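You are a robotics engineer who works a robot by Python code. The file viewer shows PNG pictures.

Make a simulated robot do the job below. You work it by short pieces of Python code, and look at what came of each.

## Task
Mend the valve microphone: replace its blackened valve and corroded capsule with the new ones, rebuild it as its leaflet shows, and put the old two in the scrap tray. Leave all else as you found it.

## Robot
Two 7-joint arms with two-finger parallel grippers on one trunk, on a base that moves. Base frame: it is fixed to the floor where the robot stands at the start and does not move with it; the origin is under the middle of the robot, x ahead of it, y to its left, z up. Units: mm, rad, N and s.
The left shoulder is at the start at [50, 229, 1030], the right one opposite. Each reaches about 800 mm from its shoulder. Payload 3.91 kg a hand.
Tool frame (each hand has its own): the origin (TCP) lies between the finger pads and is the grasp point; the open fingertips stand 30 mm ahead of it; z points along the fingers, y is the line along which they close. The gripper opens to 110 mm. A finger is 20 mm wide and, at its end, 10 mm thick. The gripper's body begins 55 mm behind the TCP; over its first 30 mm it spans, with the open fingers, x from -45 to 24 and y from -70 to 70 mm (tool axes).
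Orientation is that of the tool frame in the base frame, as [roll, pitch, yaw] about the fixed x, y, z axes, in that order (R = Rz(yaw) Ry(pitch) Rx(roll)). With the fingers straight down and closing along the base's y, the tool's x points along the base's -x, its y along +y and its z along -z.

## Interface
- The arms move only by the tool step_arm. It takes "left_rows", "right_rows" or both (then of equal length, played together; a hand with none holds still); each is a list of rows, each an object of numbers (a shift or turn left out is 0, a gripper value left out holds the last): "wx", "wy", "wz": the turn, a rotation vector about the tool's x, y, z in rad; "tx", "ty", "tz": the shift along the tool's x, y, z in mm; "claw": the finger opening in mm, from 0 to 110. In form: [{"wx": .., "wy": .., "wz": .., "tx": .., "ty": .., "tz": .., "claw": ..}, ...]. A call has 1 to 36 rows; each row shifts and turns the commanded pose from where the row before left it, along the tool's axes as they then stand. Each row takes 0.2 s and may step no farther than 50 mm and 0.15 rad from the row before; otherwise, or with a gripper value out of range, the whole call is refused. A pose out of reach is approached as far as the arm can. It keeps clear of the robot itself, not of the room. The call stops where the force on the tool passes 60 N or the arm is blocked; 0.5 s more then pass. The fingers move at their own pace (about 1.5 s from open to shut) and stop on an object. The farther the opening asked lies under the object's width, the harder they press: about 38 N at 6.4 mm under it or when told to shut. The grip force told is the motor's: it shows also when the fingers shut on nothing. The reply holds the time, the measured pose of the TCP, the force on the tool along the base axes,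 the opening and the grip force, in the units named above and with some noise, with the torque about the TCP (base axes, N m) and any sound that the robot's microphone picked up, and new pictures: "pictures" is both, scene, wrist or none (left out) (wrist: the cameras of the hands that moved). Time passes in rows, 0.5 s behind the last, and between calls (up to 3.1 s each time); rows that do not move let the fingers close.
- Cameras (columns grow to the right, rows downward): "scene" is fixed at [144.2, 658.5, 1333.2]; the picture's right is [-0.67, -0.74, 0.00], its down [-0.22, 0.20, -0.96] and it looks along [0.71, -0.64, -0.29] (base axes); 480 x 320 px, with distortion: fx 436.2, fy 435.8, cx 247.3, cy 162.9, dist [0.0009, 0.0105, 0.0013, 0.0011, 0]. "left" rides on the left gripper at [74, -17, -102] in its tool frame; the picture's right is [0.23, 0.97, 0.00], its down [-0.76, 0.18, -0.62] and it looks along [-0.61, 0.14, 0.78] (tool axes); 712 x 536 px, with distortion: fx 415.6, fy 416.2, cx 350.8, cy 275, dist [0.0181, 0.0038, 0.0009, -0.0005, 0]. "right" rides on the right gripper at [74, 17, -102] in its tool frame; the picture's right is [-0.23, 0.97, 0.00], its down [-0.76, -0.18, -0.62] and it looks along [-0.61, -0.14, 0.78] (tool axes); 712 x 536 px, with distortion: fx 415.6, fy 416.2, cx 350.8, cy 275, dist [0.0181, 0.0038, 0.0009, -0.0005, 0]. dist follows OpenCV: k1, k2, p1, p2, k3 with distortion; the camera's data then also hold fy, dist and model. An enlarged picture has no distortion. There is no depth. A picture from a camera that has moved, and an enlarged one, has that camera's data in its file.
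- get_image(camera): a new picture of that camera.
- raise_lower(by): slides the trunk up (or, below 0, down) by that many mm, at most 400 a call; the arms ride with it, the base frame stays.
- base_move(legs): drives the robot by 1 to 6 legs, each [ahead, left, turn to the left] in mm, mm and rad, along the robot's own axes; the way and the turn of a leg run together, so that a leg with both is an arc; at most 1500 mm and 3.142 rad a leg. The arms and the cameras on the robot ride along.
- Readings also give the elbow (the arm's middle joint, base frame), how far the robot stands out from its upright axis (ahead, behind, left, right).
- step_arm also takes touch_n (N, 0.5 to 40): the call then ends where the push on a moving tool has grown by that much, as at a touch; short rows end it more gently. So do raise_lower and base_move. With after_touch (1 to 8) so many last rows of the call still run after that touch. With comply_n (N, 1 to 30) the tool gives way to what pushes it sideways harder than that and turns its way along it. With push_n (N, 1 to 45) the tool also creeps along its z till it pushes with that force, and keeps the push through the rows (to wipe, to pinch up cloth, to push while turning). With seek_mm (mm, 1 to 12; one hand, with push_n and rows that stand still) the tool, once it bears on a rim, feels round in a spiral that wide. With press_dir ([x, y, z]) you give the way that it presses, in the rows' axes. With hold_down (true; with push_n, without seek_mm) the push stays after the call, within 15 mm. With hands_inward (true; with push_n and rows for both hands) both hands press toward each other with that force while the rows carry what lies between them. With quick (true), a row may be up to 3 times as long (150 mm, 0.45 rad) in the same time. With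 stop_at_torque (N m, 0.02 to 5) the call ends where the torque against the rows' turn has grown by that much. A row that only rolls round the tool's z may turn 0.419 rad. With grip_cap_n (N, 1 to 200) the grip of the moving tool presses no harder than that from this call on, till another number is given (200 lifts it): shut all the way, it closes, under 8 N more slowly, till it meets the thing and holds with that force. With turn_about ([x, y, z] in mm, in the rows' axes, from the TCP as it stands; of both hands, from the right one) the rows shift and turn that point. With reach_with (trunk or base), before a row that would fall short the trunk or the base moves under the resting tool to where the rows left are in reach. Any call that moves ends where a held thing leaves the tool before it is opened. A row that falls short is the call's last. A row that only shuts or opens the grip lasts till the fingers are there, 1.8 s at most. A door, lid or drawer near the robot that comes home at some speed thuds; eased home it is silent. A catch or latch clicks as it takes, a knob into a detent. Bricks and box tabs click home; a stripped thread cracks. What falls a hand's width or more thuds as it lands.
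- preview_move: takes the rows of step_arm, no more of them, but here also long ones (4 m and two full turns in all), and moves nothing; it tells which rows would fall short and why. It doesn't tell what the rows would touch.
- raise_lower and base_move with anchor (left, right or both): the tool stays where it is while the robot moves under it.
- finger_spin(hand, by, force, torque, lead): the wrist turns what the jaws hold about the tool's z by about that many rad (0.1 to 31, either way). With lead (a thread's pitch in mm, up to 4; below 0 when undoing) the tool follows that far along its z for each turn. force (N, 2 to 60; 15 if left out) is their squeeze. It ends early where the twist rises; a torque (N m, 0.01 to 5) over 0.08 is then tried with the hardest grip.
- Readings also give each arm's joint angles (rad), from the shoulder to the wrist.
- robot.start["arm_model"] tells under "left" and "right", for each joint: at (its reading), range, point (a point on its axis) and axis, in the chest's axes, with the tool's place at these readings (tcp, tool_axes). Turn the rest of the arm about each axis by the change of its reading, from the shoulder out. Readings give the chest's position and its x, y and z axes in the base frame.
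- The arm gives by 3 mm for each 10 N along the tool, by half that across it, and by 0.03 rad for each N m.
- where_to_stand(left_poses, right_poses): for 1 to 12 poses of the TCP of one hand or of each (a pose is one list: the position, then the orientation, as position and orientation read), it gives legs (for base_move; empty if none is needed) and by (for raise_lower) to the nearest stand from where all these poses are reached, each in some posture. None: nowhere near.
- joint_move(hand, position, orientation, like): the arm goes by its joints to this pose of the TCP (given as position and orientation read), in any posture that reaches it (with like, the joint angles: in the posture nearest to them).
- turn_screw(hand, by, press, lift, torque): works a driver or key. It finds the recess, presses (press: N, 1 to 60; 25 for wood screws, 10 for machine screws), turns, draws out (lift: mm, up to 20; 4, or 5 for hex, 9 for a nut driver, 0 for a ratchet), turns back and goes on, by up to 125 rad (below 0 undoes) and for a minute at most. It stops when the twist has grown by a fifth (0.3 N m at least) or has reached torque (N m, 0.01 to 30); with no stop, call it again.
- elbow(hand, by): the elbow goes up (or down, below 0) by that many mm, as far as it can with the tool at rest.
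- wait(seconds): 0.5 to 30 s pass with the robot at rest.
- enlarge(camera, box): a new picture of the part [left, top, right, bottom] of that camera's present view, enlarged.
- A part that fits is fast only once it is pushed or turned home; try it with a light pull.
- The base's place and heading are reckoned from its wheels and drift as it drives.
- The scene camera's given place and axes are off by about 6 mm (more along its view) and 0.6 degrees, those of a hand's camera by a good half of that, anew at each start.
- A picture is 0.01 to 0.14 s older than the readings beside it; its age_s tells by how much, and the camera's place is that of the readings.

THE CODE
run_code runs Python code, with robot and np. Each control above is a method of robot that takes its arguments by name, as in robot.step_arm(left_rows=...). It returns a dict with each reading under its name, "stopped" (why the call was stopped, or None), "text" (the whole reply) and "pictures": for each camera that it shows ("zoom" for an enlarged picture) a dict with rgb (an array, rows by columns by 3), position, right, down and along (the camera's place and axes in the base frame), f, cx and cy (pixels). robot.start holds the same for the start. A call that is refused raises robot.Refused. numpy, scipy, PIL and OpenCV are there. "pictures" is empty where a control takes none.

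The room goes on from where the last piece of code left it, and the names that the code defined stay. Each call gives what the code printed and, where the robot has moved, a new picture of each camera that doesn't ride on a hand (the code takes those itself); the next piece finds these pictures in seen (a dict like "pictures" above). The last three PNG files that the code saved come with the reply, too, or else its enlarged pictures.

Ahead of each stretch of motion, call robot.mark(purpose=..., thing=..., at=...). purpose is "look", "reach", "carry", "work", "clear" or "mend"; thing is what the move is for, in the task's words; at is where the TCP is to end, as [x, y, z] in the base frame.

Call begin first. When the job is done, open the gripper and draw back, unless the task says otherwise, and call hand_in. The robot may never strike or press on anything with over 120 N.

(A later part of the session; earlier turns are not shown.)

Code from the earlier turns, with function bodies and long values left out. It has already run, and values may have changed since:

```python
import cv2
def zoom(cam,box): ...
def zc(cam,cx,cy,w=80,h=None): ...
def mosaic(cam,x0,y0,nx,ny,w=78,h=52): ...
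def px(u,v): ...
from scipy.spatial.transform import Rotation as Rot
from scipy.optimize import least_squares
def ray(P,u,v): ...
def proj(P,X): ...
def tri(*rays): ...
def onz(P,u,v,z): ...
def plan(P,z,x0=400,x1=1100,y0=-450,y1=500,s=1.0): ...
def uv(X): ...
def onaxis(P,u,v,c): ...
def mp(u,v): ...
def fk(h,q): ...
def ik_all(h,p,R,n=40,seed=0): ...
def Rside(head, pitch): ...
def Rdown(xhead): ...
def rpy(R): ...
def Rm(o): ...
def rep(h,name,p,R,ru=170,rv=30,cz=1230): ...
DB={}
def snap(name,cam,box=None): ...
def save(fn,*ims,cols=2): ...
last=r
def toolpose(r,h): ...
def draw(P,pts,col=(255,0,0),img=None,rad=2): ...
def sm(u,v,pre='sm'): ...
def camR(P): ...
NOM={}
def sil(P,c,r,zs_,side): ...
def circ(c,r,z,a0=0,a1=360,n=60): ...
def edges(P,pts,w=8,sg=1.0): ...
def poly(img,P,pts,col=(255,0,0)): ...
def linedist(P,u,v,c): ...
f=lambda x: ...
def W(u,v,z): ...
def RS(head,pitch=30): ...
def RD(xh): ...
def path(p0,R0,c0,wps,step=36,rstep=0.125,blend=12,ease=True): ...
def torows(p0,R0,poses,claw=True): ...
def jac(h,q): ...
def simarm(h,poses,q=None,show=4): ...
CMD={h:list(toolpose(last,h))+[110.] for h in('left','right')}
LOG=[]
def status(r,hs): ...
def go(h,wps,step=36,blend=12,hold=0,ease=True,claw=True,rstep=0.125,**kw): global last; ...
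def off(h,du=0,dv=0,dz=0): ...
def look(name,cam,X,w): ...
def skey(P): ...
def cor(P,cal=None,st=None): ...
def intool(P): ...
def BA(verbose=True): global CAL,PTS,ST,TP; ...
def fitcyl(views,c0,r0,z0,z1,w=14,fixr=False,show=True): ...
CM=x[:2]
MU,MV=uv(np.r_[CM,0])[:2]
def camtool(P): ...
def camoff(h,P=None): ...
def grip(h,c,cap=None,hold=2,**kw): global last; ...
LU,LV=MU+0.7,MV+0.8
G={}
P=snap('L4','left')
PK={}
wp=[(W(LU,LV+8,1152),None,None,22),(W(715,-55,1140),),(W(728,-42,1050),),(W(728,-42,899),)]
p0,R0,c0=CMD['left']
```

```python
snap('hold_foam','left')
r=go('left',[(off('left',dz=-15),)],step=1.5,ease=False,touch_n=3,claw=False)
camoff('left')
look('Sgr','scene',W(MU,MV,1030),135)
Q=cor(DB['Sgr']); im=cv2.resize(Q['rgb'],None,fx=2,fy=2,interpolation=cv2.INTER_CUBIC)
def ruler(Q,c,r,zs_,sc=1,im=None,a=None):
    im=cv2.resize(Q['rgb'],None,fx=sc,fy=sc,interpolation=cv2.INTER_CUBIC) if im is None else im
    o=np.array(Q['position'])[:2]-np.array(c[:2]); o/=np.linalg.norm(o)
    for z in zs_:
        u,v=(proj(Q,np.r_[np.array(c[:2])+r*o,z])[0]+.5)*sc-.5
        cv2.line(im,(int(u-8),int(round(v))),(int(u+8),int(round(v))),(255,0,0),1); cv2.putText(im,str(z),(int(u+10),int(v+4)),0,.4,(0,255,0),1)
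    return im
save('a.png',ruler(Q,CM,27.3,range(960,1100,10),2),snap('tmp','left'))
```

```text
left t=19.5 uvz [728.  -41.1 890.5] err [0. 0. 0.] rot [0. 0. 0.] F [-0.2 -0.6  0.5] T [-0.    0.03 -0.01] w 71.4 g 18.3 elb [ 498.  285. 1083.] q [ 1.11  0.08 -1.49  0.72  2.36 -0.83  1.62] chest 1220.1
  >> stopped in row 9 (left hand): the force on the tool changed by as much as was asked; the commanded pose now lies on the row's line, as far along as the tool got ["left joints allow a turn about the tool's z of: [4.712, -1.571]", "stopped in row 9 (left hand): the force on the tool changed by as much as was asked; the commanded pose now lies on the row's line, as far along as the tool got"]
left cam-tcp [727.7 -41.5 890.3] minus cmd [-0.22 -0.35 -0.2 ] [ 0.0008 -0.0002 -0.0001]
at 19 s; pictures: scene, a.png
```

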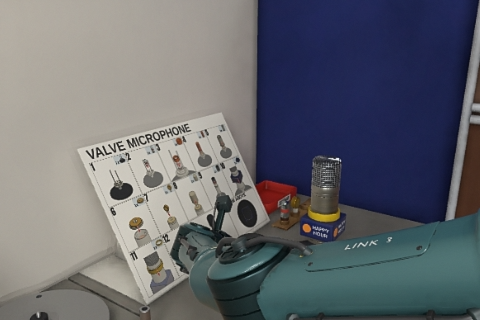

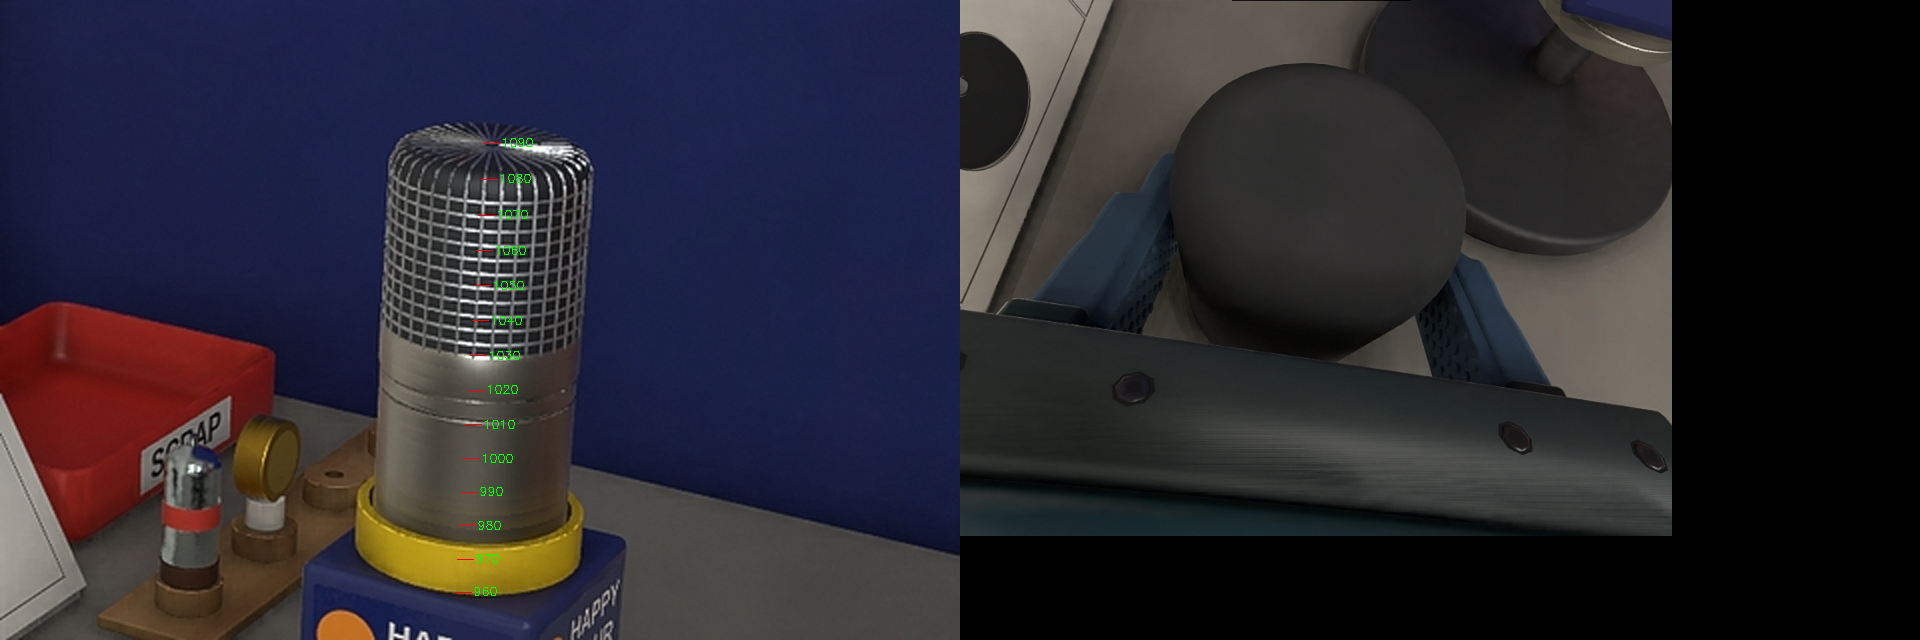

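```python
def go(h,wps,step=36,blend=12,hold=0,ease=True,claw=True,rstep=0.125,pre=None,**kw):
    global last
    p0,R0,c0=CMD[h]; ps=path(p0,R0,c0 if pre is None else pre,wps,step=step,blend=blend,ease=ease,rstep=rstep); ps+= [ps[-1]]*hold
    rows=torows(p0,R0,ps,claw)
    if pre is not None: rows=[{'claw':pre}]+rows
    assert len(rows)<=36,len(rows)
    r=robot.step_arm(**{h+'_rows':rows},**kw); last=r; LOG.append(r)
    if r['stopped']:
        p,R=toolpose(r,h)
        if "row's line" in r['stopped']:
            pts=[p0]+[a[0] for a in ps]; best=None
            for i in range(len(ps)):
                dd=pts[i+1]-pts[i]; n2=dd@dd
                if n2<1e-9: continue
                t=np.clip((p-pts[i])@dd/n2,-20 if i==0 else 0,1); q=pts[i]+t*dd; e=np.linalg.norm(q-p)
                if best is None or e<best[0]: best=(e,q,ps[i][1])
            CMD[h]=[best[1],best[2],ps[-1][2]]
        else: CMD[h]=[p,R,ps[-1][2]]
    else: CMD[h]=list(ps[-1])
    status(r,[h]); return r
def status(r,hs):
    for h in hs:
        p,R=toolpose(r,h); e=p-CMD[h][0]; er=Rot.from_matrix(R@CMD[h][1].T).as_rotvec(); F=np.array(r[h+'_wrist_force']); T=np.array(r[h+'_wrist_torque'])
        print('%s t=%.1f uvz'%(h,r['time_s']),np.round(uv(p),1),'err',np.round(uv(e),1),'rot',np.round(uv(er),3),'F',np.round(uv(F),1),'T',np.round(uv(T),2),'w',r[h+'_gripper_width'],'g',r[h+'_gripper_force'],'elb',np.round(uv(np.array(r[h+'_elbow']))),'q',np.round(r[h+'_joint angles'],2),'chest',r['chest position'][2])
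    known=('time_s','left_','right_','trunk','robot x','stands','chest','left joints allow','right joints allow')
    ex=[l for l in r['text'].split('\n') if not l.startswith(known)]
    if r['stopped'] and r['stopped'] not in ex: ex.append(r['stopped'])
    if ex: print('  >>',ex)
CMD['left']=[W(728,-42,890.5),RS(-90),60]
PK['foam']=CMD['left'][0].copy()
robot.mark(purpose='reach',thing='yellow ring',at=list(W(LU,LV+18,987)))
r=go('left',[(W(728,-5,965),),(W(LU+10,LV+110,1030),),(W(LU,LV+62,1014),None,84)],pre=90)
camoff('left')
snap('L5','left'); look('L5z','left',W(MU,MV,975),260)
save('a.png',DB['L5'],DB['L5z'])
```

```text
left t=22.2 uvz [ 630.1  -96.5 1012.5] err [ 0.1  0.6 -1.5] rot [0.    0.001 0.001] F [ 0.8  0.2 -0.5] T [-0.03  0.01  0.01] w 84.1 g 0.0 elb [ 519.  339. 1173.] q [ 1.43  0.24 -1.74  1.47  2.17 -0.43  2.31] chest 1219.4
left cam-tcp [ 629.8  -97.2 1012.9] minus cmd [-0.16 -0.09 -1.14] [0.0013 0.0006 0.0021]
at 22 s; pictures: scene, a.png
```

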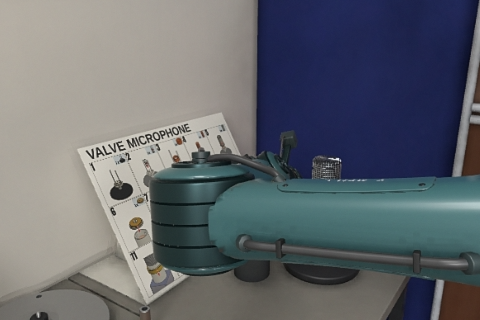

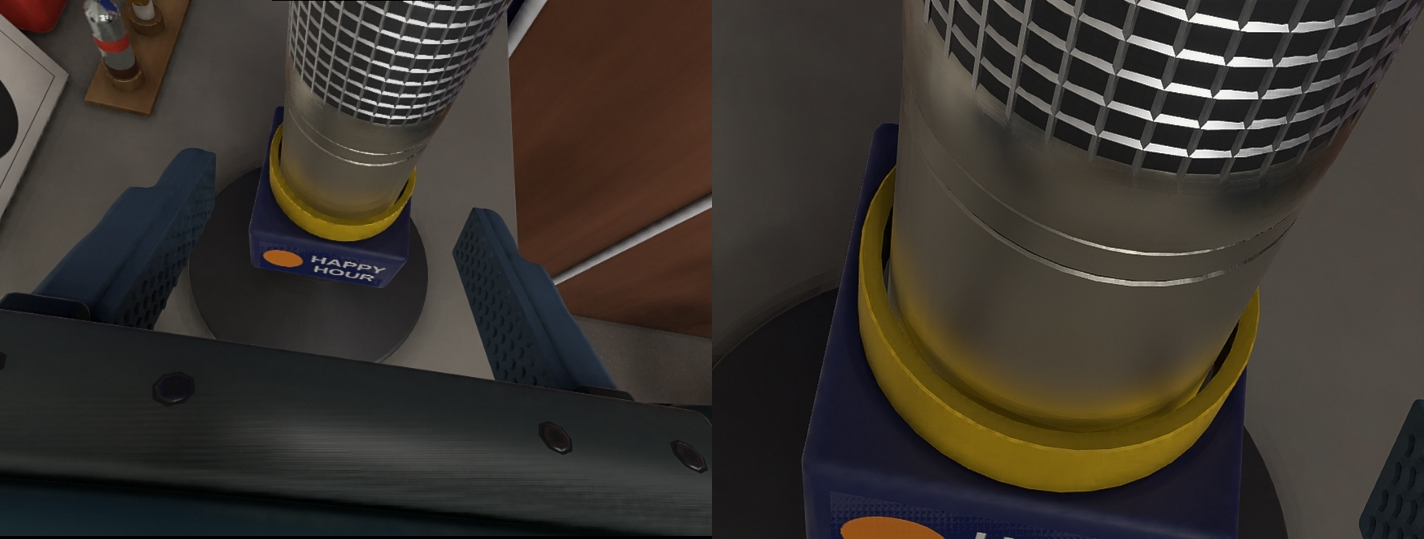

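```python
def neararc(Q,c,half=70,far=False):
    o=np.array(Q['position'])[:2]-np.array(c[:2]); a=np.degrees(np.arctan2(o[1],o[0]))+(180 if far else 0); return a-half,a+half
def fitcirc(views,c0,r0,z0,w=8,pr=(.01,.01,.01,.01),its=2,show=True,sg=1.0):
    """views: (name,half,far)"""
    x=np.array([c0[0],c0[1],r0,z0],float); x00=x.copy()
    for it in range(its):
        E=[]
        for n,half,far in views:
            Q=cor(DB[n]); e=edges(Q,circ(x[:2],x[2],x[3],*neararc(Q,x[:2],half,far),n=24),w=w if it==0 else max(3,w//2),sg=sg)
            E+=[(n,)+ray(Q,u,v) for u,v in e]
        O=np.array([e[1] for e in E]);D=np.array([e[2] for e in E])
        def f(x):
            X=O+D*((x[3]-O[:,2])/D[:,2])[:,None]; dv=X[:,:2]-x[:2]; rr=np.linalg.norm(dv,axis=1); nn=dv/rr[:,None]
            cs=np.abs(D[:,2])/np.sqrt(D[:,2]**2+(np.sum(nn*D[:,:2],1))**2)
            return np.r_[(rr-x[2])*cs,(x-x00)*np.array(pr)]
        s=least_squares(f,x,loss='soft_l1',f_scale=.15); x=s.x
    if show: print('circ uv',np.round(uv(np.r_[x[:2],0])[:2],2),'r %.2f z %.2f'%(x[2],x[3]),{n:(round(float(np.median([e for e,k in zip(s.fun,E) if k[0]==n])),2),round(float(np.std([e for e,k in zip(s.fun,E) if k[0]==n])),2)) for n,_,_ in views})
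    return x
def over(n,cs,sc=1):
    Q=cor(DB[n]); im=Q['rgb'].copy()
    for c in cs: poly(im,Q,circ(c[:2],c[2],c[3]))
    return im if sc==1 else cv2.resize(im,None,fx=sc,fy=sc,interpolation=cv2.INTER_CUBIC)
vs=[('L5z',60,0),('L3c',60,0),('Sgr',60,0),('L2mic',60,0),('Rg',50,0)]
a=fitcirc(vs,CM,31.6,961.5,w=7); b=fitcirc(vs,CM,31.6,973.7,w=6)
fitcyl([('L5z',(1,-1)),('Sgr',(1,-1))],CM,27.2,992,1008,w=8)
save('a.png',over('L5z',[a,b]),over('L3c',[a,b]),over('Sgr',[a,b],1.48),over('L2mic',[a,b]))
```

```text
circ uv [ 629.21 -159.95] r 31.57 z 961.50 {'L5z': (0.43, 0.07), 'L3c': (-0.08, 0.14), 'Sgr': (0.04, 0.05), 'L2mic': (-0.11, 0.04), 'Rg': (0.43, 0.55)}
circ uv [ 629.4  -159.58] r 31.83 z 976.64 {'L5z': (0.09, 0.17), 'L3c': (-0.22, 0.05), 'Sgr': (-0.02, 0.45), 'L2mic': (-0.21, 0.15), 'Rg': (0.35, 0.2)}
cyl uv [ 629.36 -160.31] r 27.27
   L5z 1 [ 0.9  0.1  0.1  0.1  0.1  0.1  0.1  0.1  0.1 -0. ]
   L5z -1 [-0.2 -0.1 -0.1 -0.1 -0.1 -0.1  0.6  0.3 -0.1 -0.2]
   Sgr 1 [-0.2 -0.  -0.2 -0.2 -0.2 -0.2 -0.  -0.  -0.  -0. ]
   Sgr -1 [ 0.1  0.1  0.1  0.1  0.1  0.1 -0.1  0.1 -0.1  0.1]
at 22 s; pictures: a.png
```

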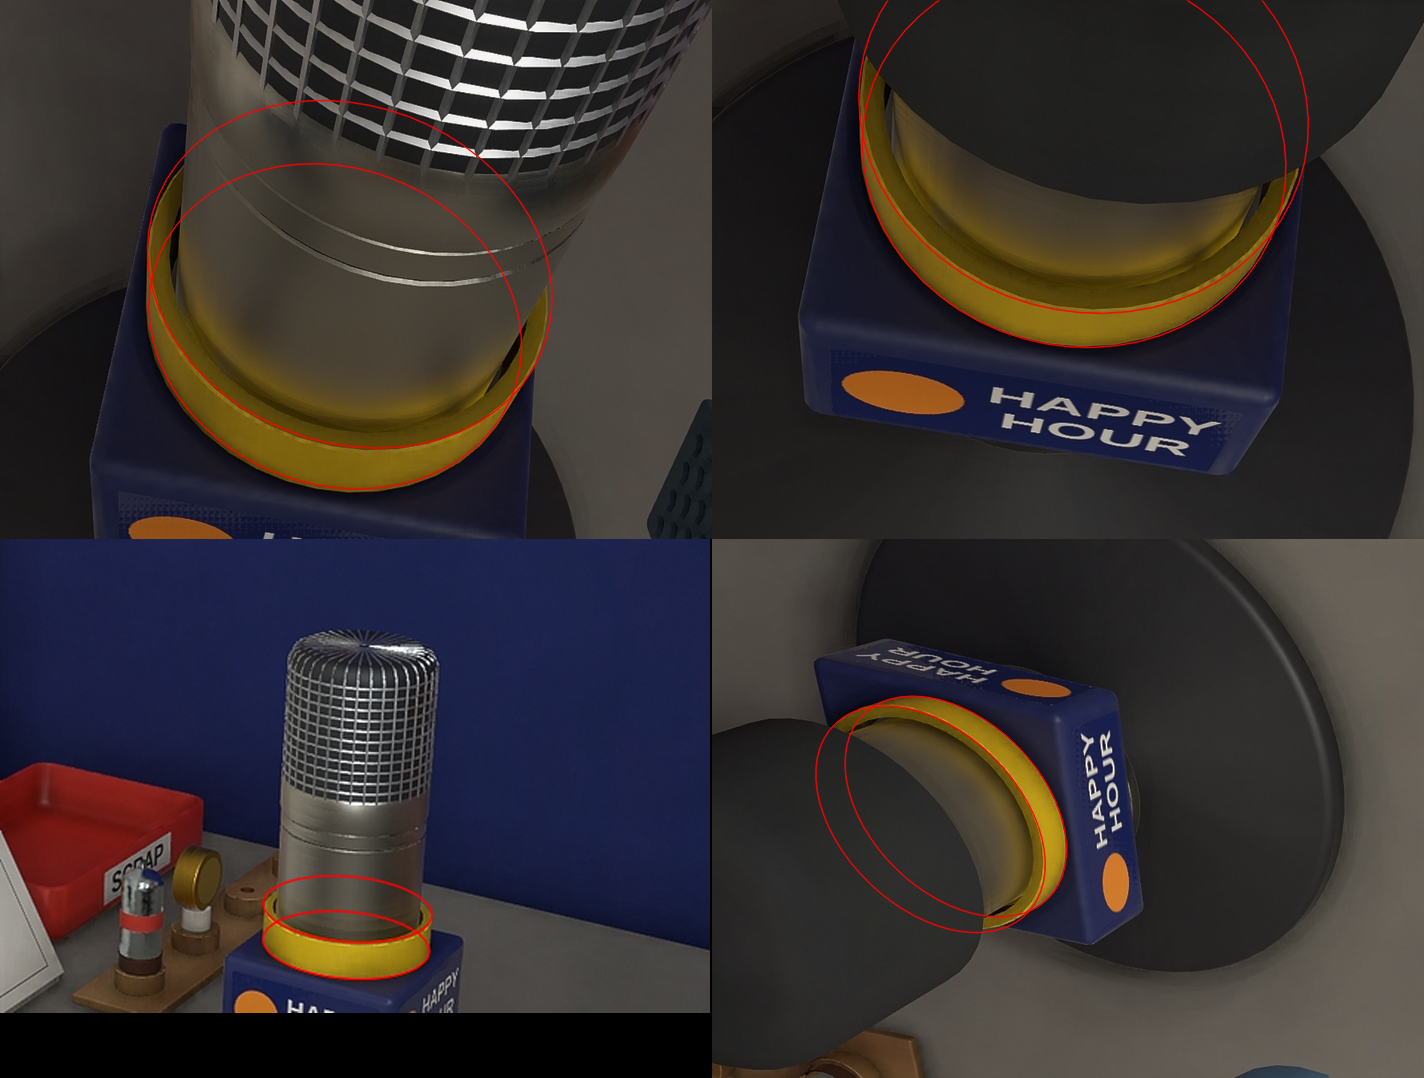

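```python
LU,LV=MU+0.3,MV+0.1
G['ring']=W(LU,LV+17,987.6)
r=go('left',[(G['ring'],None,76)],step=16,hold=1)
camoff('left')
r=grip('left',50,cap=20)
camoff('left')
snap('hold_ring0','left')
save('a.png',DB['hold_ring0'],look('t1','right',W(MU,MV,965),110))
```

```text
left t=23.5 uvz [ 630.2 -144.4  988.5] err [ 0.7 -1.6  0.9] rot [0.    0.001 0.001] F [-0.4  0.7  0.2] T [ 0.04 -0.03  0.04] w 76.8 g 0.1 elb [ 519.  292. 1154.] q [ 1.36  0.09 -1.73  1.31  2.15 -0.42  2.29] chest 1219.4
left cam-tcp [ 628.6 -143.5  985.4] minus cmd [-1.02 -0.72 -2.18] [ 0.0004  0.0018 -0.0007]
left t=25.1 uvz [ 630.  -144.5  988.4] err [ 0.4 -1.7  0.8] rot [0.    0.    0.001] F [ 0.8 -0.1 -0.4] T [ 0.04 -0.02  0.01] w 62.1 g 18.2 elb [ 519.  292. 1154.] q [ 1.36  0.09 -1.74  1.31  2.15 -0.42  2.29] chest 1219.4
left cam-tcp [ 628.3 -143.6  985.3] minus cmd [-1.24 -0.84 -2.29] [ 0.0005  0.0015 -0.0009]
at 25 s; pictures: scene, a.png
```

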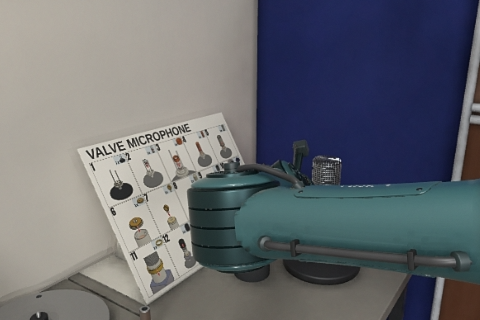

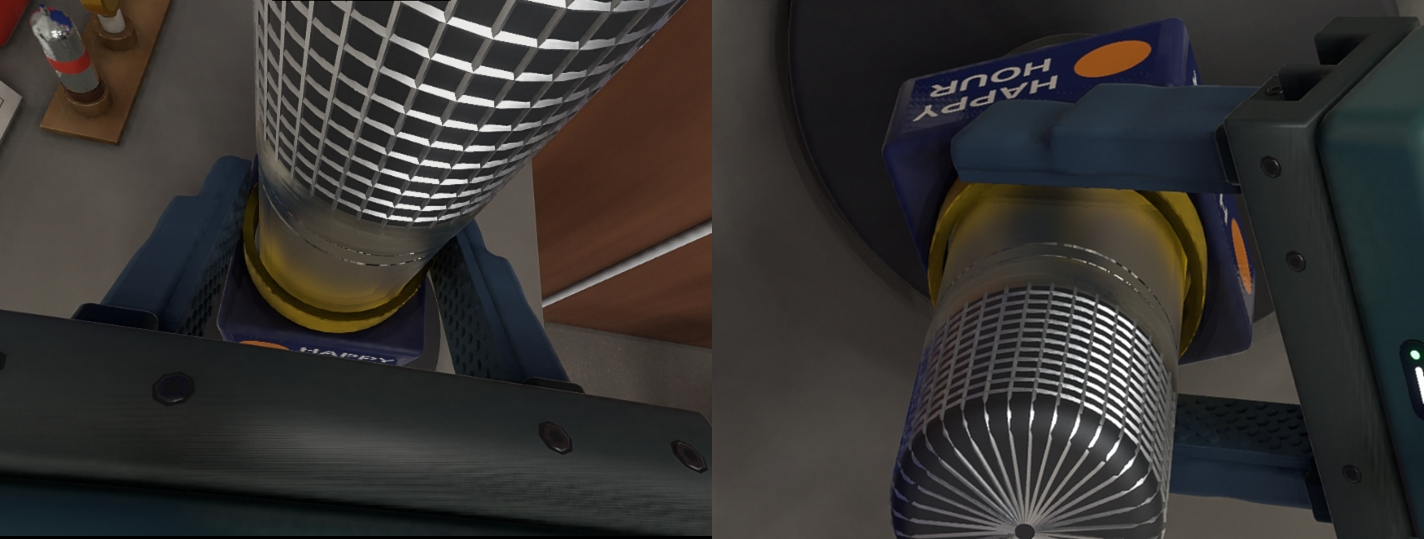

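```python
def snap(name,cam,box=None):
    r=robot.get_image(camera=cam) if box is None else robot.enlarge(camera=cam,box=[int(round(b)) for b in box])
    P=dict(r['pictures'][cam if box is None else 'zoom']); P['cam']=cam
    if cam!='scene':
        P['given']=(P['position'],camR(P)); p,R,_=CMD[cam]; t,Rc=NOM[cam]; Rc=R@Rc
        P.update(position=p+R@t,right=Rc[:,0],down=Rc[:,1],along=Rc[:,2],cmd=(p.copy(),R.copy()))
    DB[name]=P; return P
snap('L6','left'); look('L6z','left',W(MU,MV,985),260)
fitcyl([('L6z',(1,-1))],CM,27.2,998,1026,w=8,fixr=True)
a=fitcirc([('L6z',60,0)],CM,31.6,961.5,w=7,pr=(.01,.01,5,5))
b=fitcirc([('L6z',60,0)],CM,27.2,1010.5,w=7,pr=(.01,.01,5,.01))
b2=fitcirc([('L5z',60,0),('Sgr',60,0),('Rg',50,0)],CM,27.2,1010.5,w=5,pr=(5,5,5,.01))
save('a.png',over('L6z',[a,b]),over('L5z',[b2]))
```

```text
cyl uv [ 629.42 -159.21] r 27.20
   L6z 1 [-0.  -0.  -0.1 -0.1 -0.   0.3]
   L6z -1 [ 0.5 -0.4 -0.1  0.  -0.2  0.8]
circ uv [ 631.27 -163.84] r 31.60 z 961.50 {'L6z': (0.02, 0.1)}
circ uv [ 629.59 -159.32] r 27.20 z 1011.08 {'L6z': (-0.0, 0.09)}
circ uv [ 629.27 -159.86] r 27.47 z 1010.93 {'L5z': (0.05, 0.09), 'Sgr': (-0.1, 0.59), 'Rg': (0.25, 0.4)}
at 25 s; pictures: a.png
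```

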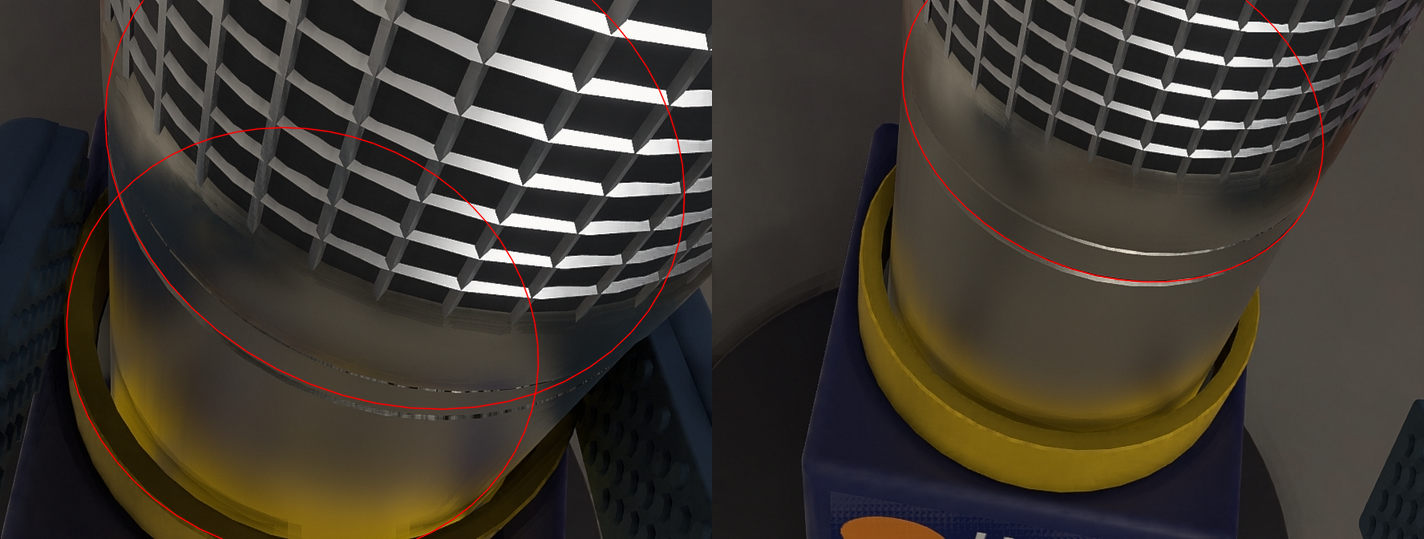

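```python
robot.mark(purpose='work',thing='yellow ring',at=list(off('left',dz=138)))
r=go('left',[(off('left',dz=8),None,None,4),(off('left',dz=138),None,None,14)],claw=False,blend=8)
snap('hold_ring','left')
save('a.png',DB['hold_ring'],look('t1','right',W(MU,MV,1050),170))
R1=RS(-105); pr=W(522,-68,0)-17*np.r_[R1[:2,2]/np.linalg.norm(R1[:2,2]),0]
wp=[(W(560,-70,1115),RS(-97)),(pr+[0,0,1000],R1),(pr+[0,0,883],)]
p0,R0,c0=CMD['left']; ps=path(p0,R0,c0,wp); simarm('left',ps); print(robot.preview_move(left_rows=torows(p0,R0,ps))['text'])
```

```text
left t=28.0 uvz [ 628.8 -143.6 1125.2] err [-0.8 -0.8 -0.4] rot [0.    0.    0.001] F [-0.8 -0.7  0.1] T [ 0.01 -0.01  0.03] w 62.1 g 18.0 elb [ 524.  301. 1247.] q [ 1.68  0.13 -1.7   1.42  2.22 -0.51  2.52] chest 1216.3
3 [ 1.63  0.4  -1.7   1.81  2.17 -0.5   2.47] elbow [ 510.  386. 1230.] err 0.0
7 [ 1.26  0.42 -1.71  1.75  2.09 -0.53  2.12] elbow [ 494.  391. 1125.] err 0.0
10 [ 1.04  0.38 -1.66  1.57  2.07 -0.56  1.93] elbow [ 472.  378. 1066.] err 0.0
every row is in reach
at 28 s; pictures: scene, a.png
```

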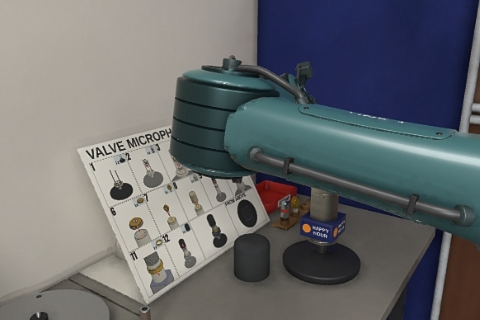

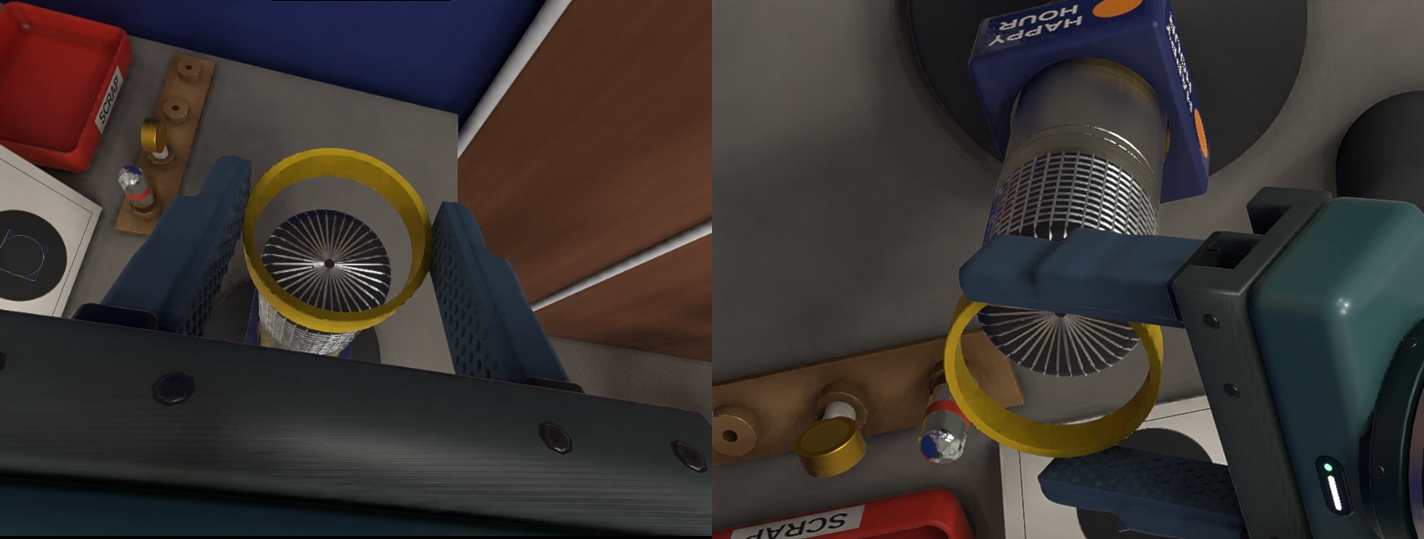

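```python
robot.mark(purpose='carry',thing='yellow ring',at=list(pr+[0,0,877]))
r=go('left',wp,claw=False)
def down(h,d,t=3,step=1.5,**kw): return go(h,[(off(h,dz=-d),)],step=step,ease=False,touch_n=t,claw=False,**kw)
r=down('left',10.5)
snap('put_ring','left')
save('a.png',DB['put_ring'],look('t1','right',CMD['left'][0],220))
```

```text
left t=30.7 uvz [525.7 -50.4 881.3] err [-0.7  1.2 -1.7] rot [-0.001 -0.003  0.001] F [ 1.3 -0.2  0.1] T [ 0.04 -0.01  0.02] w 62.1 g 18.0 elb [ 477.  379. 1079.] q [ 1.08  0.37 -1.72  1.56  2.15 -0.53  1.86] chest 1220.0
left t=32.5 uvz [526.2 -52.7 874.8] err [-0.2 -1.1  0. ] rot [ 0.    -0.003 -0.003] F [-0.4 -0.2 -0.3] T [-0.01  0.01 -0.01] w 62.1 g 18.4 elb [ 475.  372. 1074.] q [ 1.07  0.36 -1.72  1.54  2.15 -0.53  1.85] chest 1219.9
  >> ["stopped in row 7 (left hand): the force on the tool changed by as much as was asked; the commanded pose now lies on the row's line, as far along as the tool got"]
at 32 s; pictures: scene, a.png
```

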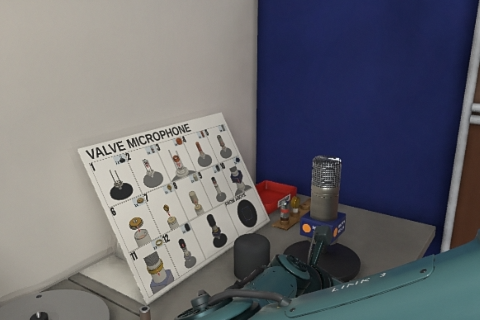

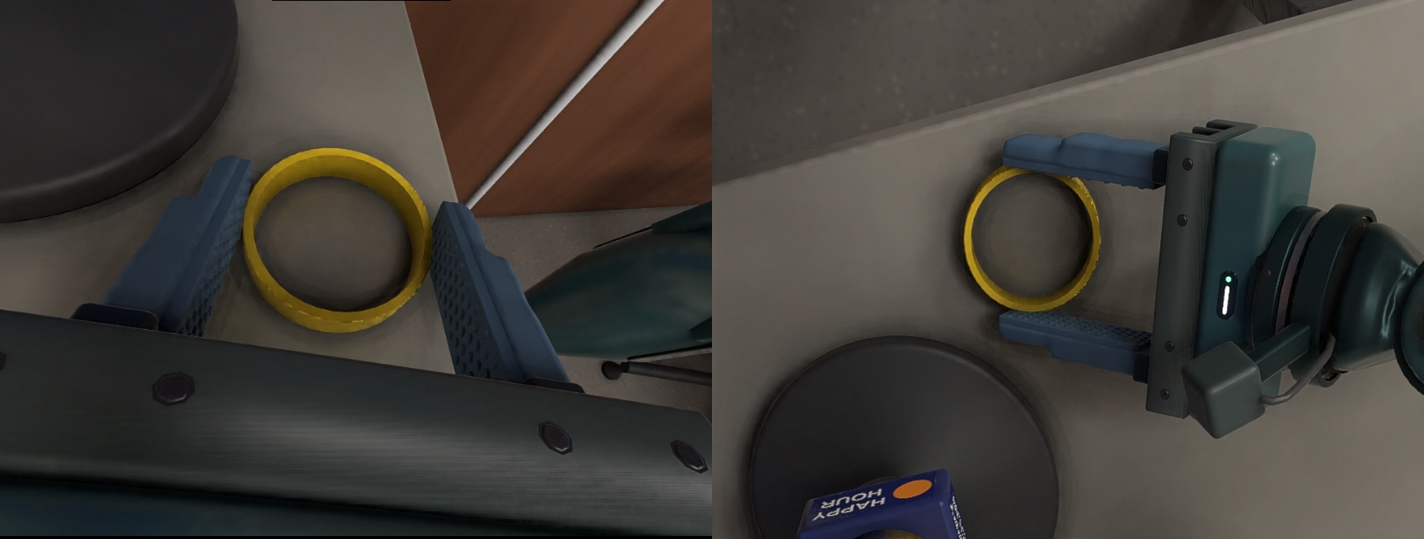

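```python
PK['ring']=(CMD['left'][0].copy(),CMD['left'][1].copy())
robot.mark(purpose='reach',thing='flag',at=list(W(LU,LV+12,949)))
r=go('left',[(off('left',du=6,dv=20,dz=45),None,84),(W(LU-15,LV+115,985),RS(-90),92),(W(LU,LV+72,984),)],pre=78,hold=1)
snap('L7','left'); look('L7z','left',W(MU,MV,950),300)
fitcyl([('L7z',(1,-1))],CM,27.2,975,1000,w=8,fixr=True)
Q=cor(DB['L7z']); print(proj(Q,PTS['dotB']))
save('a.png',DB['L7'],draw(Q,[PTS['dotB']]+[W(MU+a*34,MV+b*34,z) for a in(-1,1) for b in(-1,1) for z in(919.4,961.4)],rad=1))
```

```text
left t=35.1 uvz [629.4 -90.3 985.9] err [-0.2 -2.5  1.9] rot [-0.005  0.002 -0.004] F [0.1 0.1 0. ] T [-0.01  0.01  0.01] w 91.8 g 0.0 elb [ 513.  345. 1148.] q [ 1.34  0.26 -1.71  1.45  2.15 -0.44  2.23] chest 1221.2
cyl uv [ 629.72 -158.72] r 27.20
   L7z 1 [ 0.   0.   0.   0.  -0.   0.  -0.1 -0.  -0. ]
   L7z -1 [-0.1 -0.1 -0.5  0.   0.1  0.   0.1  0.1  0.1  0. ]
[[214.0703 441.7539]]
at 35 s; pictures: scene, a.png
```

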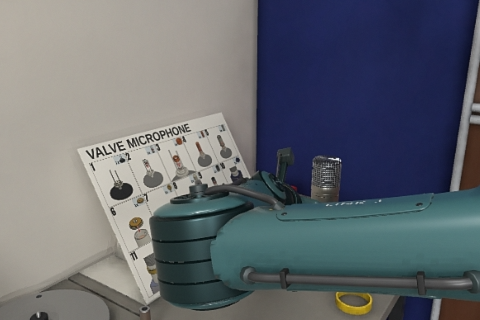

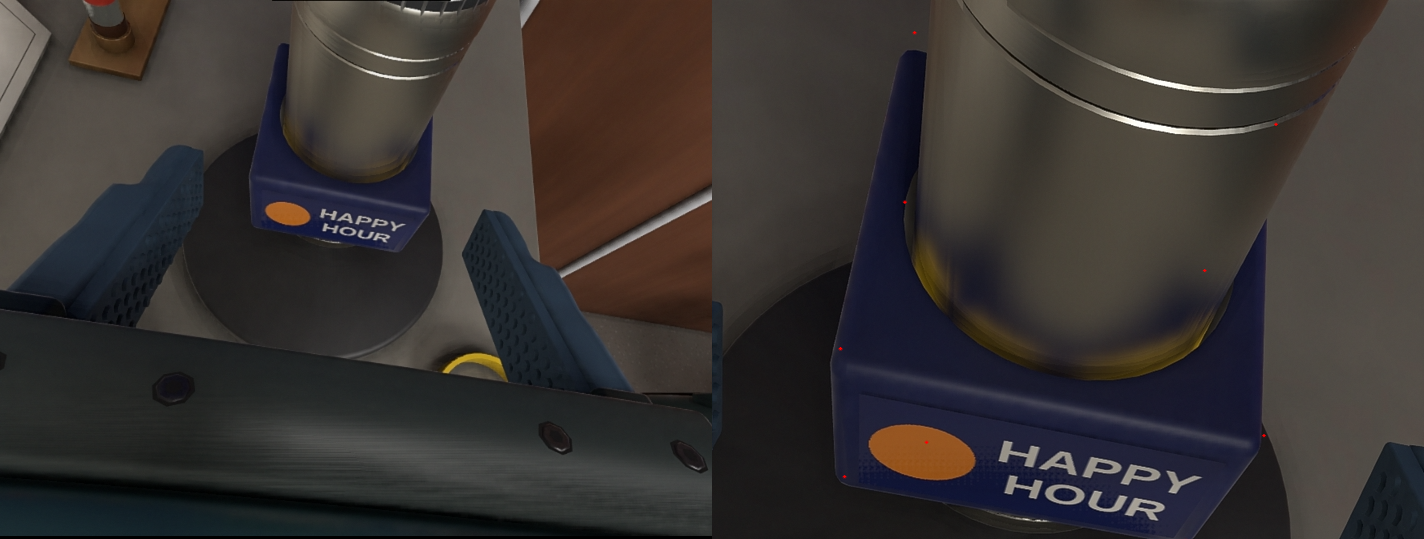

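```python
def shifted(Q,dl): Q=dict(Q); Q['position']=np.array(Q['position'])+dl; return Q
def locate(pts=(),cyl=(),cir=(),pr=(.05,.05,.05),w=8):
    """shift of the hand against its command. pts:(pic,u,v,X); cyl:(pic,c,r,z0,z1); cir:(pic,c,r,z,half,far)"""
    dl=np.zeros(3)
    for it in range(2):
        A=[];B=[];Cc=[]
        for n,u,v,X in pts: A.append((ray(cor(DB[n]),u,v),np.array(X)))
        for n,c,r_,z0,z1 in cyl:
            Q=cor(DB[n])
            for s in(1,-1):
                Qs=shifted(Q,dl); B+=[(ray(Q,u,v),c,r_*s) for u,v in edges(Qs,sil(Qs,c,r_,np.linspace(z0,z1,8),s),w=w if it==0 else 4)]
        for n,c,r_,z,half,far in cir:
            Q=cor(DB[n]); Qs=shifted(Q,dl); Cc+=[(ray(Q,u,v),c,r_,z) for u,v in edges(Qs,circ(c,r_,z,*neararc(Qs,c,half,far),n=20),w=w if it==0 else 4)]
        def f(dl):
            res=[]
            for (o,dd),X in A: res+=list(3*np.cross(X-o-dl,dd))
            for (o,dd),c,r_ in B:
                n=np.array([-dd[1],dd[0]]);n/=np.linalg.norm(n); res.append(((o+dl)[:2]-c[:2])@n-r_)
            for (o,dd),c,r_,z in Cc:
                X=o+dl+dd*(z-o[2]-dl[2])/dd[2]; dv=X[:2]-c[:2]; rr=np.linalg.norm(dv); res.append((rr-r_)*abs(dd[2])/np.hypot(dd[2],dv@dd[:2]/rr))
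            return np.r_[res,dl*pr]
        s=least_squares(f,dl,loss='soft_l1',f_scale=.15); dl=s.x
    print('hand is off its command by (uvz)',np.round(uv(dl),2),'res',np.round(np.median(np.abs(s.fun)),2),np.round(np.abs(s.fun).max(),2)); return dl
dl=locate(pts=[('L7z',209.5,452,PTS['dotB'])],cyl=[('L7z',CM,27.25,975,1000)])
Q=cor(DB['L7z']); a,b=onz(shifted(Q,dl),140,485,919.4),onz(shifted(Q,dl),420,535,919.4); print(uv(a),uv(b))
```

```text
hand is off its command by (uvz) [-0.46 -1.01  2.05] res 0.05 0.14
[ 661.2371 -126.3927  919.4   ] [ 605.3698 -126.8271  919.4   ]
at 35 s; pictures: none, as the robot has not moved
```

```python
CMD['left'][0]=CMD['left'][0]+[0,0,1.8]; PK['ring']=(PK['ring'][0]+[0,0,1.8],PK['ring'][1])
G['flag']=W(LU,LV+12.5,949)
r=go('left',[(G['flag'],None,82)],step=20,hold=1)
r=grip('left',55,cap=22)
snap('L8','left'); look('L8z','left',W(MU,MV,975),330)
dl=locate(cyl=[('L8z',CM,27.25,972,1000)],cir=[('L8z',CM,27.25,1010.5,60,0)])
save('a.png',DB['L8'],DB['L8z'])
```

```text
left t=36.9 uvz [ 630.8 -148.5  949.1] err [ 1.2 -1.2  0.1] rot [-0.002 -0.003 -0.003] F [ 0.4  0.3 -0.4] T [-0.01 -0.02  0.  ] w 81.8 g 0.0 elb [ 508.  281. 1121.] q [ 1.25  0.06 -1.7   1.22  2.12 -0.44  2.19] chest 1221.2
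left t=38.3 uvz [ 630.8 -148.5  949.1] err [ 1.2 -1.2  0.1] rot [-0.002 -0.001 -0.006] F [-0.  -0.5 -1. ] T [ 0.01  0.03 -0.01] w 69.5 g 22.7 elb [ 508.  281. 1121.] q [ 1.25  0.06 -1.7   1.22  2.12 -0.44  2.19] chest 1221.2
hand is off its command by (uvz) [ 0.11 -0.62 -0.22] res 0.03 0.26
at 38 s; pictures: scene, a.png
```

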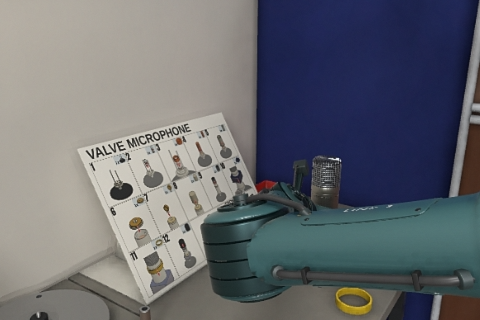

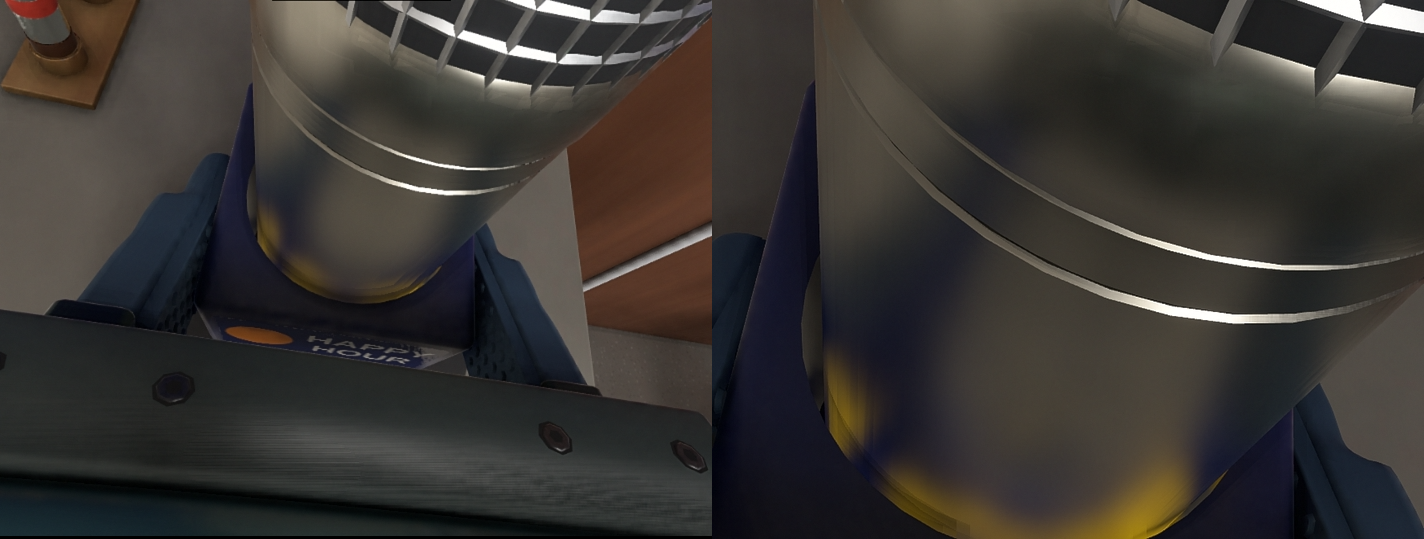

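```python
robot.mark(purpose='work',thing='flag',at=list(off('left',dz=180)))
r=go('left',[(off('left',dz=8),None,None,4),(off('left',dz=180),None,None,14)],claw=False,blend=8)
snap('hold_flag','left')
look('Rg2','right',W(MU,MV,1000),190); look('Sb2','scene',W(MU,MV,915),110)
save('a.png',DB['hold_flag'],DB['Rg2'],DB['Sb2'])
```

```text
left t=41.9 uvz [ 628.  -147.1 1127.9] err [-1.6  0.2 -1.1] rot [-0.002 -0.001 -0.006] F [ 0.3 -0.3 -0.3] T [ 0.01  0.02 -0.05] w 69.5 g 22.3 elb [ 529.  297. 1245.] q [ 1.68  0.11 -1.7   1.41  2.24 -0.51  2.51] chest 1215.4
at 42 s; pictures: scene, a.png
```

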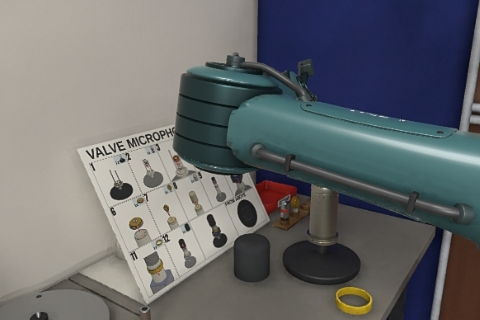

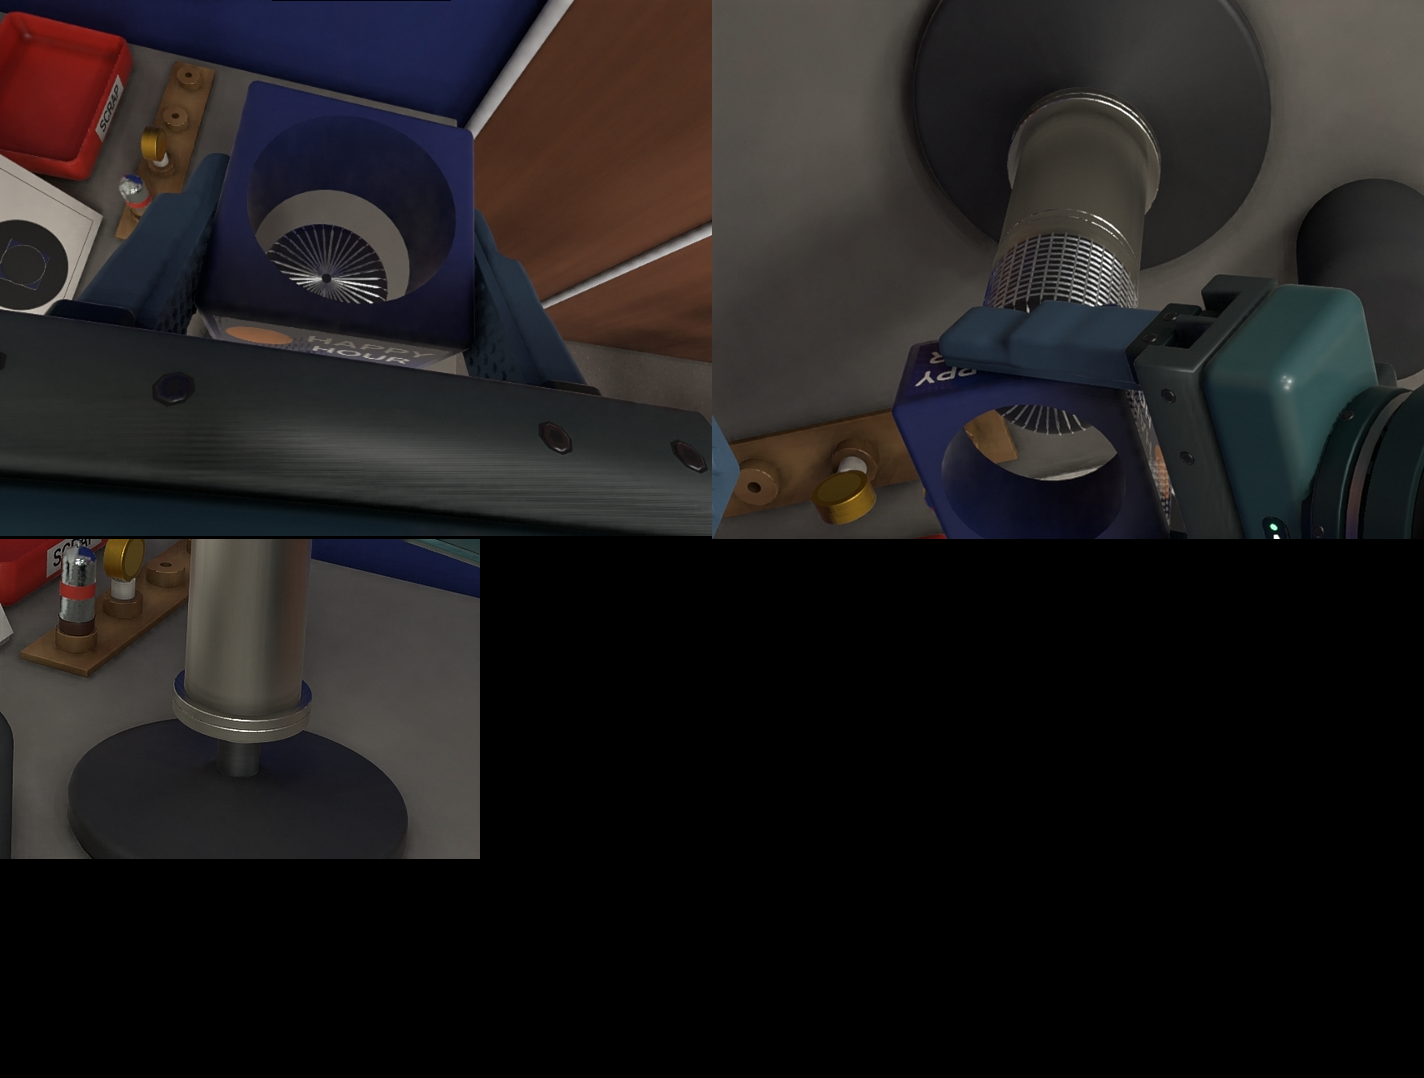

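```python
pk=W(618,2.5,879.4)
robot.mark(purpose='carry',thing='flag',at=list(pk))
r=go('left',[(W(620,-40,1125),),(W(618,2.5,1040),),(pk+[0,0,7],),(pk,None,None,3)],claw=False,hold=2)
snap('put_flag','left'); look('Sgr2','scene',W(MU,MV,970),170)
save('a.png',DB['put_flag'],ruler(cor(DB['Sgr2']),CM,27.3,range(900,1100,20),1.48))
```

```text
left t=45.2 uvz [618.6   3.  880. ] err [0.6 0.5 0.6] rot [-0.002 -0.001 -0.006] F [ 0.5  0.3 -0.2] T [ 0.02  0.04 -0.01] w 69.5 g 22.6 elb [ 462.  401. 1078.] q [ 1.06  0.47 -1.62  1.45  2.2  -0.5   1.86] chest 1218.2
at 45 s; pictures: scene, a.png
```

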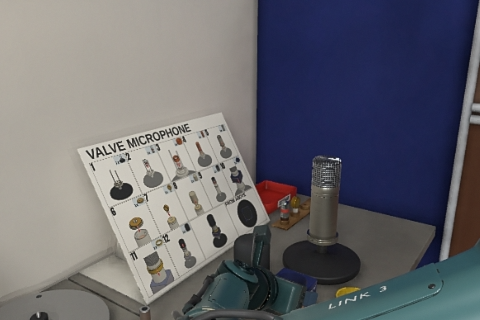

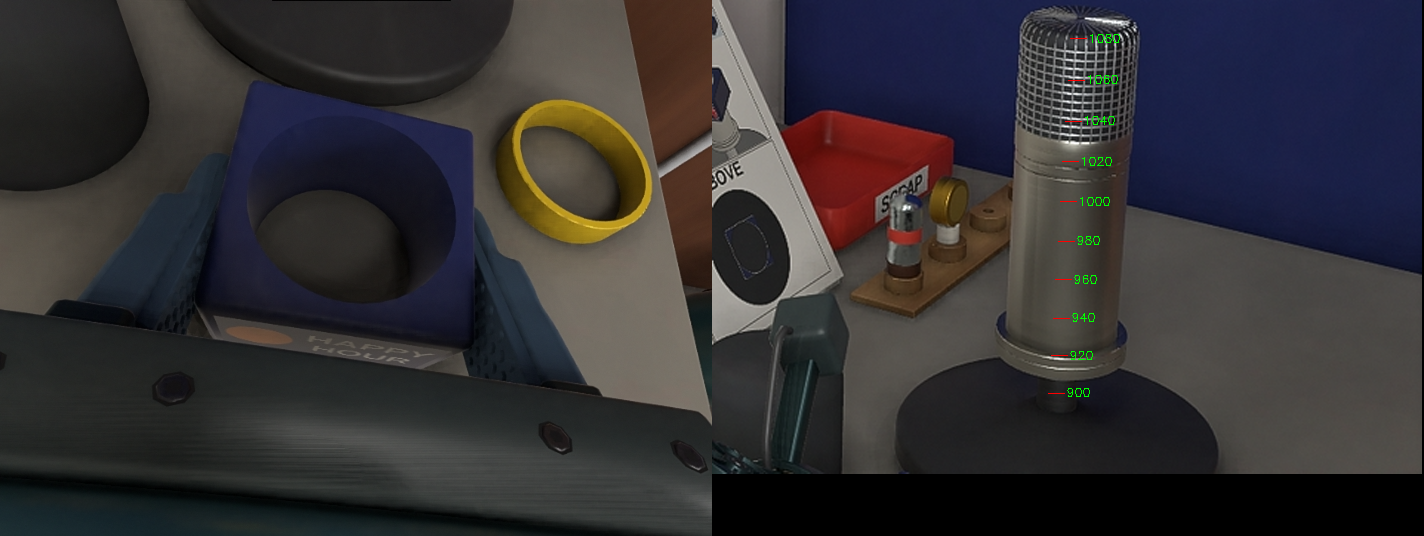

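```python
r=go('left',[(off('left',dz=-1.2),)],step=1.2,ease=False,claw=False,hold=2)
```

```text
left t=45.9 uvz [617.8   2.3 879. ] err [-0.2 -0.2  0.8] rot [-0.002 -0.003 -0.004] F [ 0.5  0.9 -0.7] T [-0.01 -0.01  0.  ] w 69.5 g 22.3 elb [ 465.  404. 1074.] q [ 1.06  0.46 -1.62  1.44  2.2  -0.51  1.86] chest 1218.2
at 46 s; pictures: scene
```

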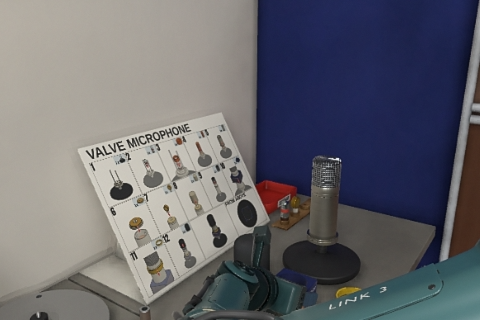

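```python
r=down('left',5,t=2.5,step=1.0)
snap('put_flag','left'); look('pfz','left',W(MU,MV+70,870),300)
camoff('left',dict(DB['put_flag'],position=DB['put_flag']['given'][0]))
print(CMD['left'][0])
save('a.png',DB['put_flag'],over('pfz',[np.r_[CM,79,850]]))
```

```text
left t=47.1 uvz [618.4   1.3 877.4] err [ 0.4 -1.2  0. ] rot [-0.003 -0.002 -0.003] F [-0.1 -1.   0.3] T [-0.02  0.01  0.04] w 69.5 g 22.2 elb [ 464.  402. 1076.] q [ 1.05  0.46 -1.62  1.44  2.2  -0.51  1.86] chest 1218.1
  >> ["stopped in row 4 (left hand): the force on the tool changed by as much as was asked; the commanded pose now lies on the row's line, as far along as the tool got"]
left cam-tcp [617.6   2.  877. ] minus cmd [-0.42 -0.47 -0.39] [-0.  0.  0.]
[598.504  154.0236 877.4   ]
at 47 s; pictures: scene, a.png
```

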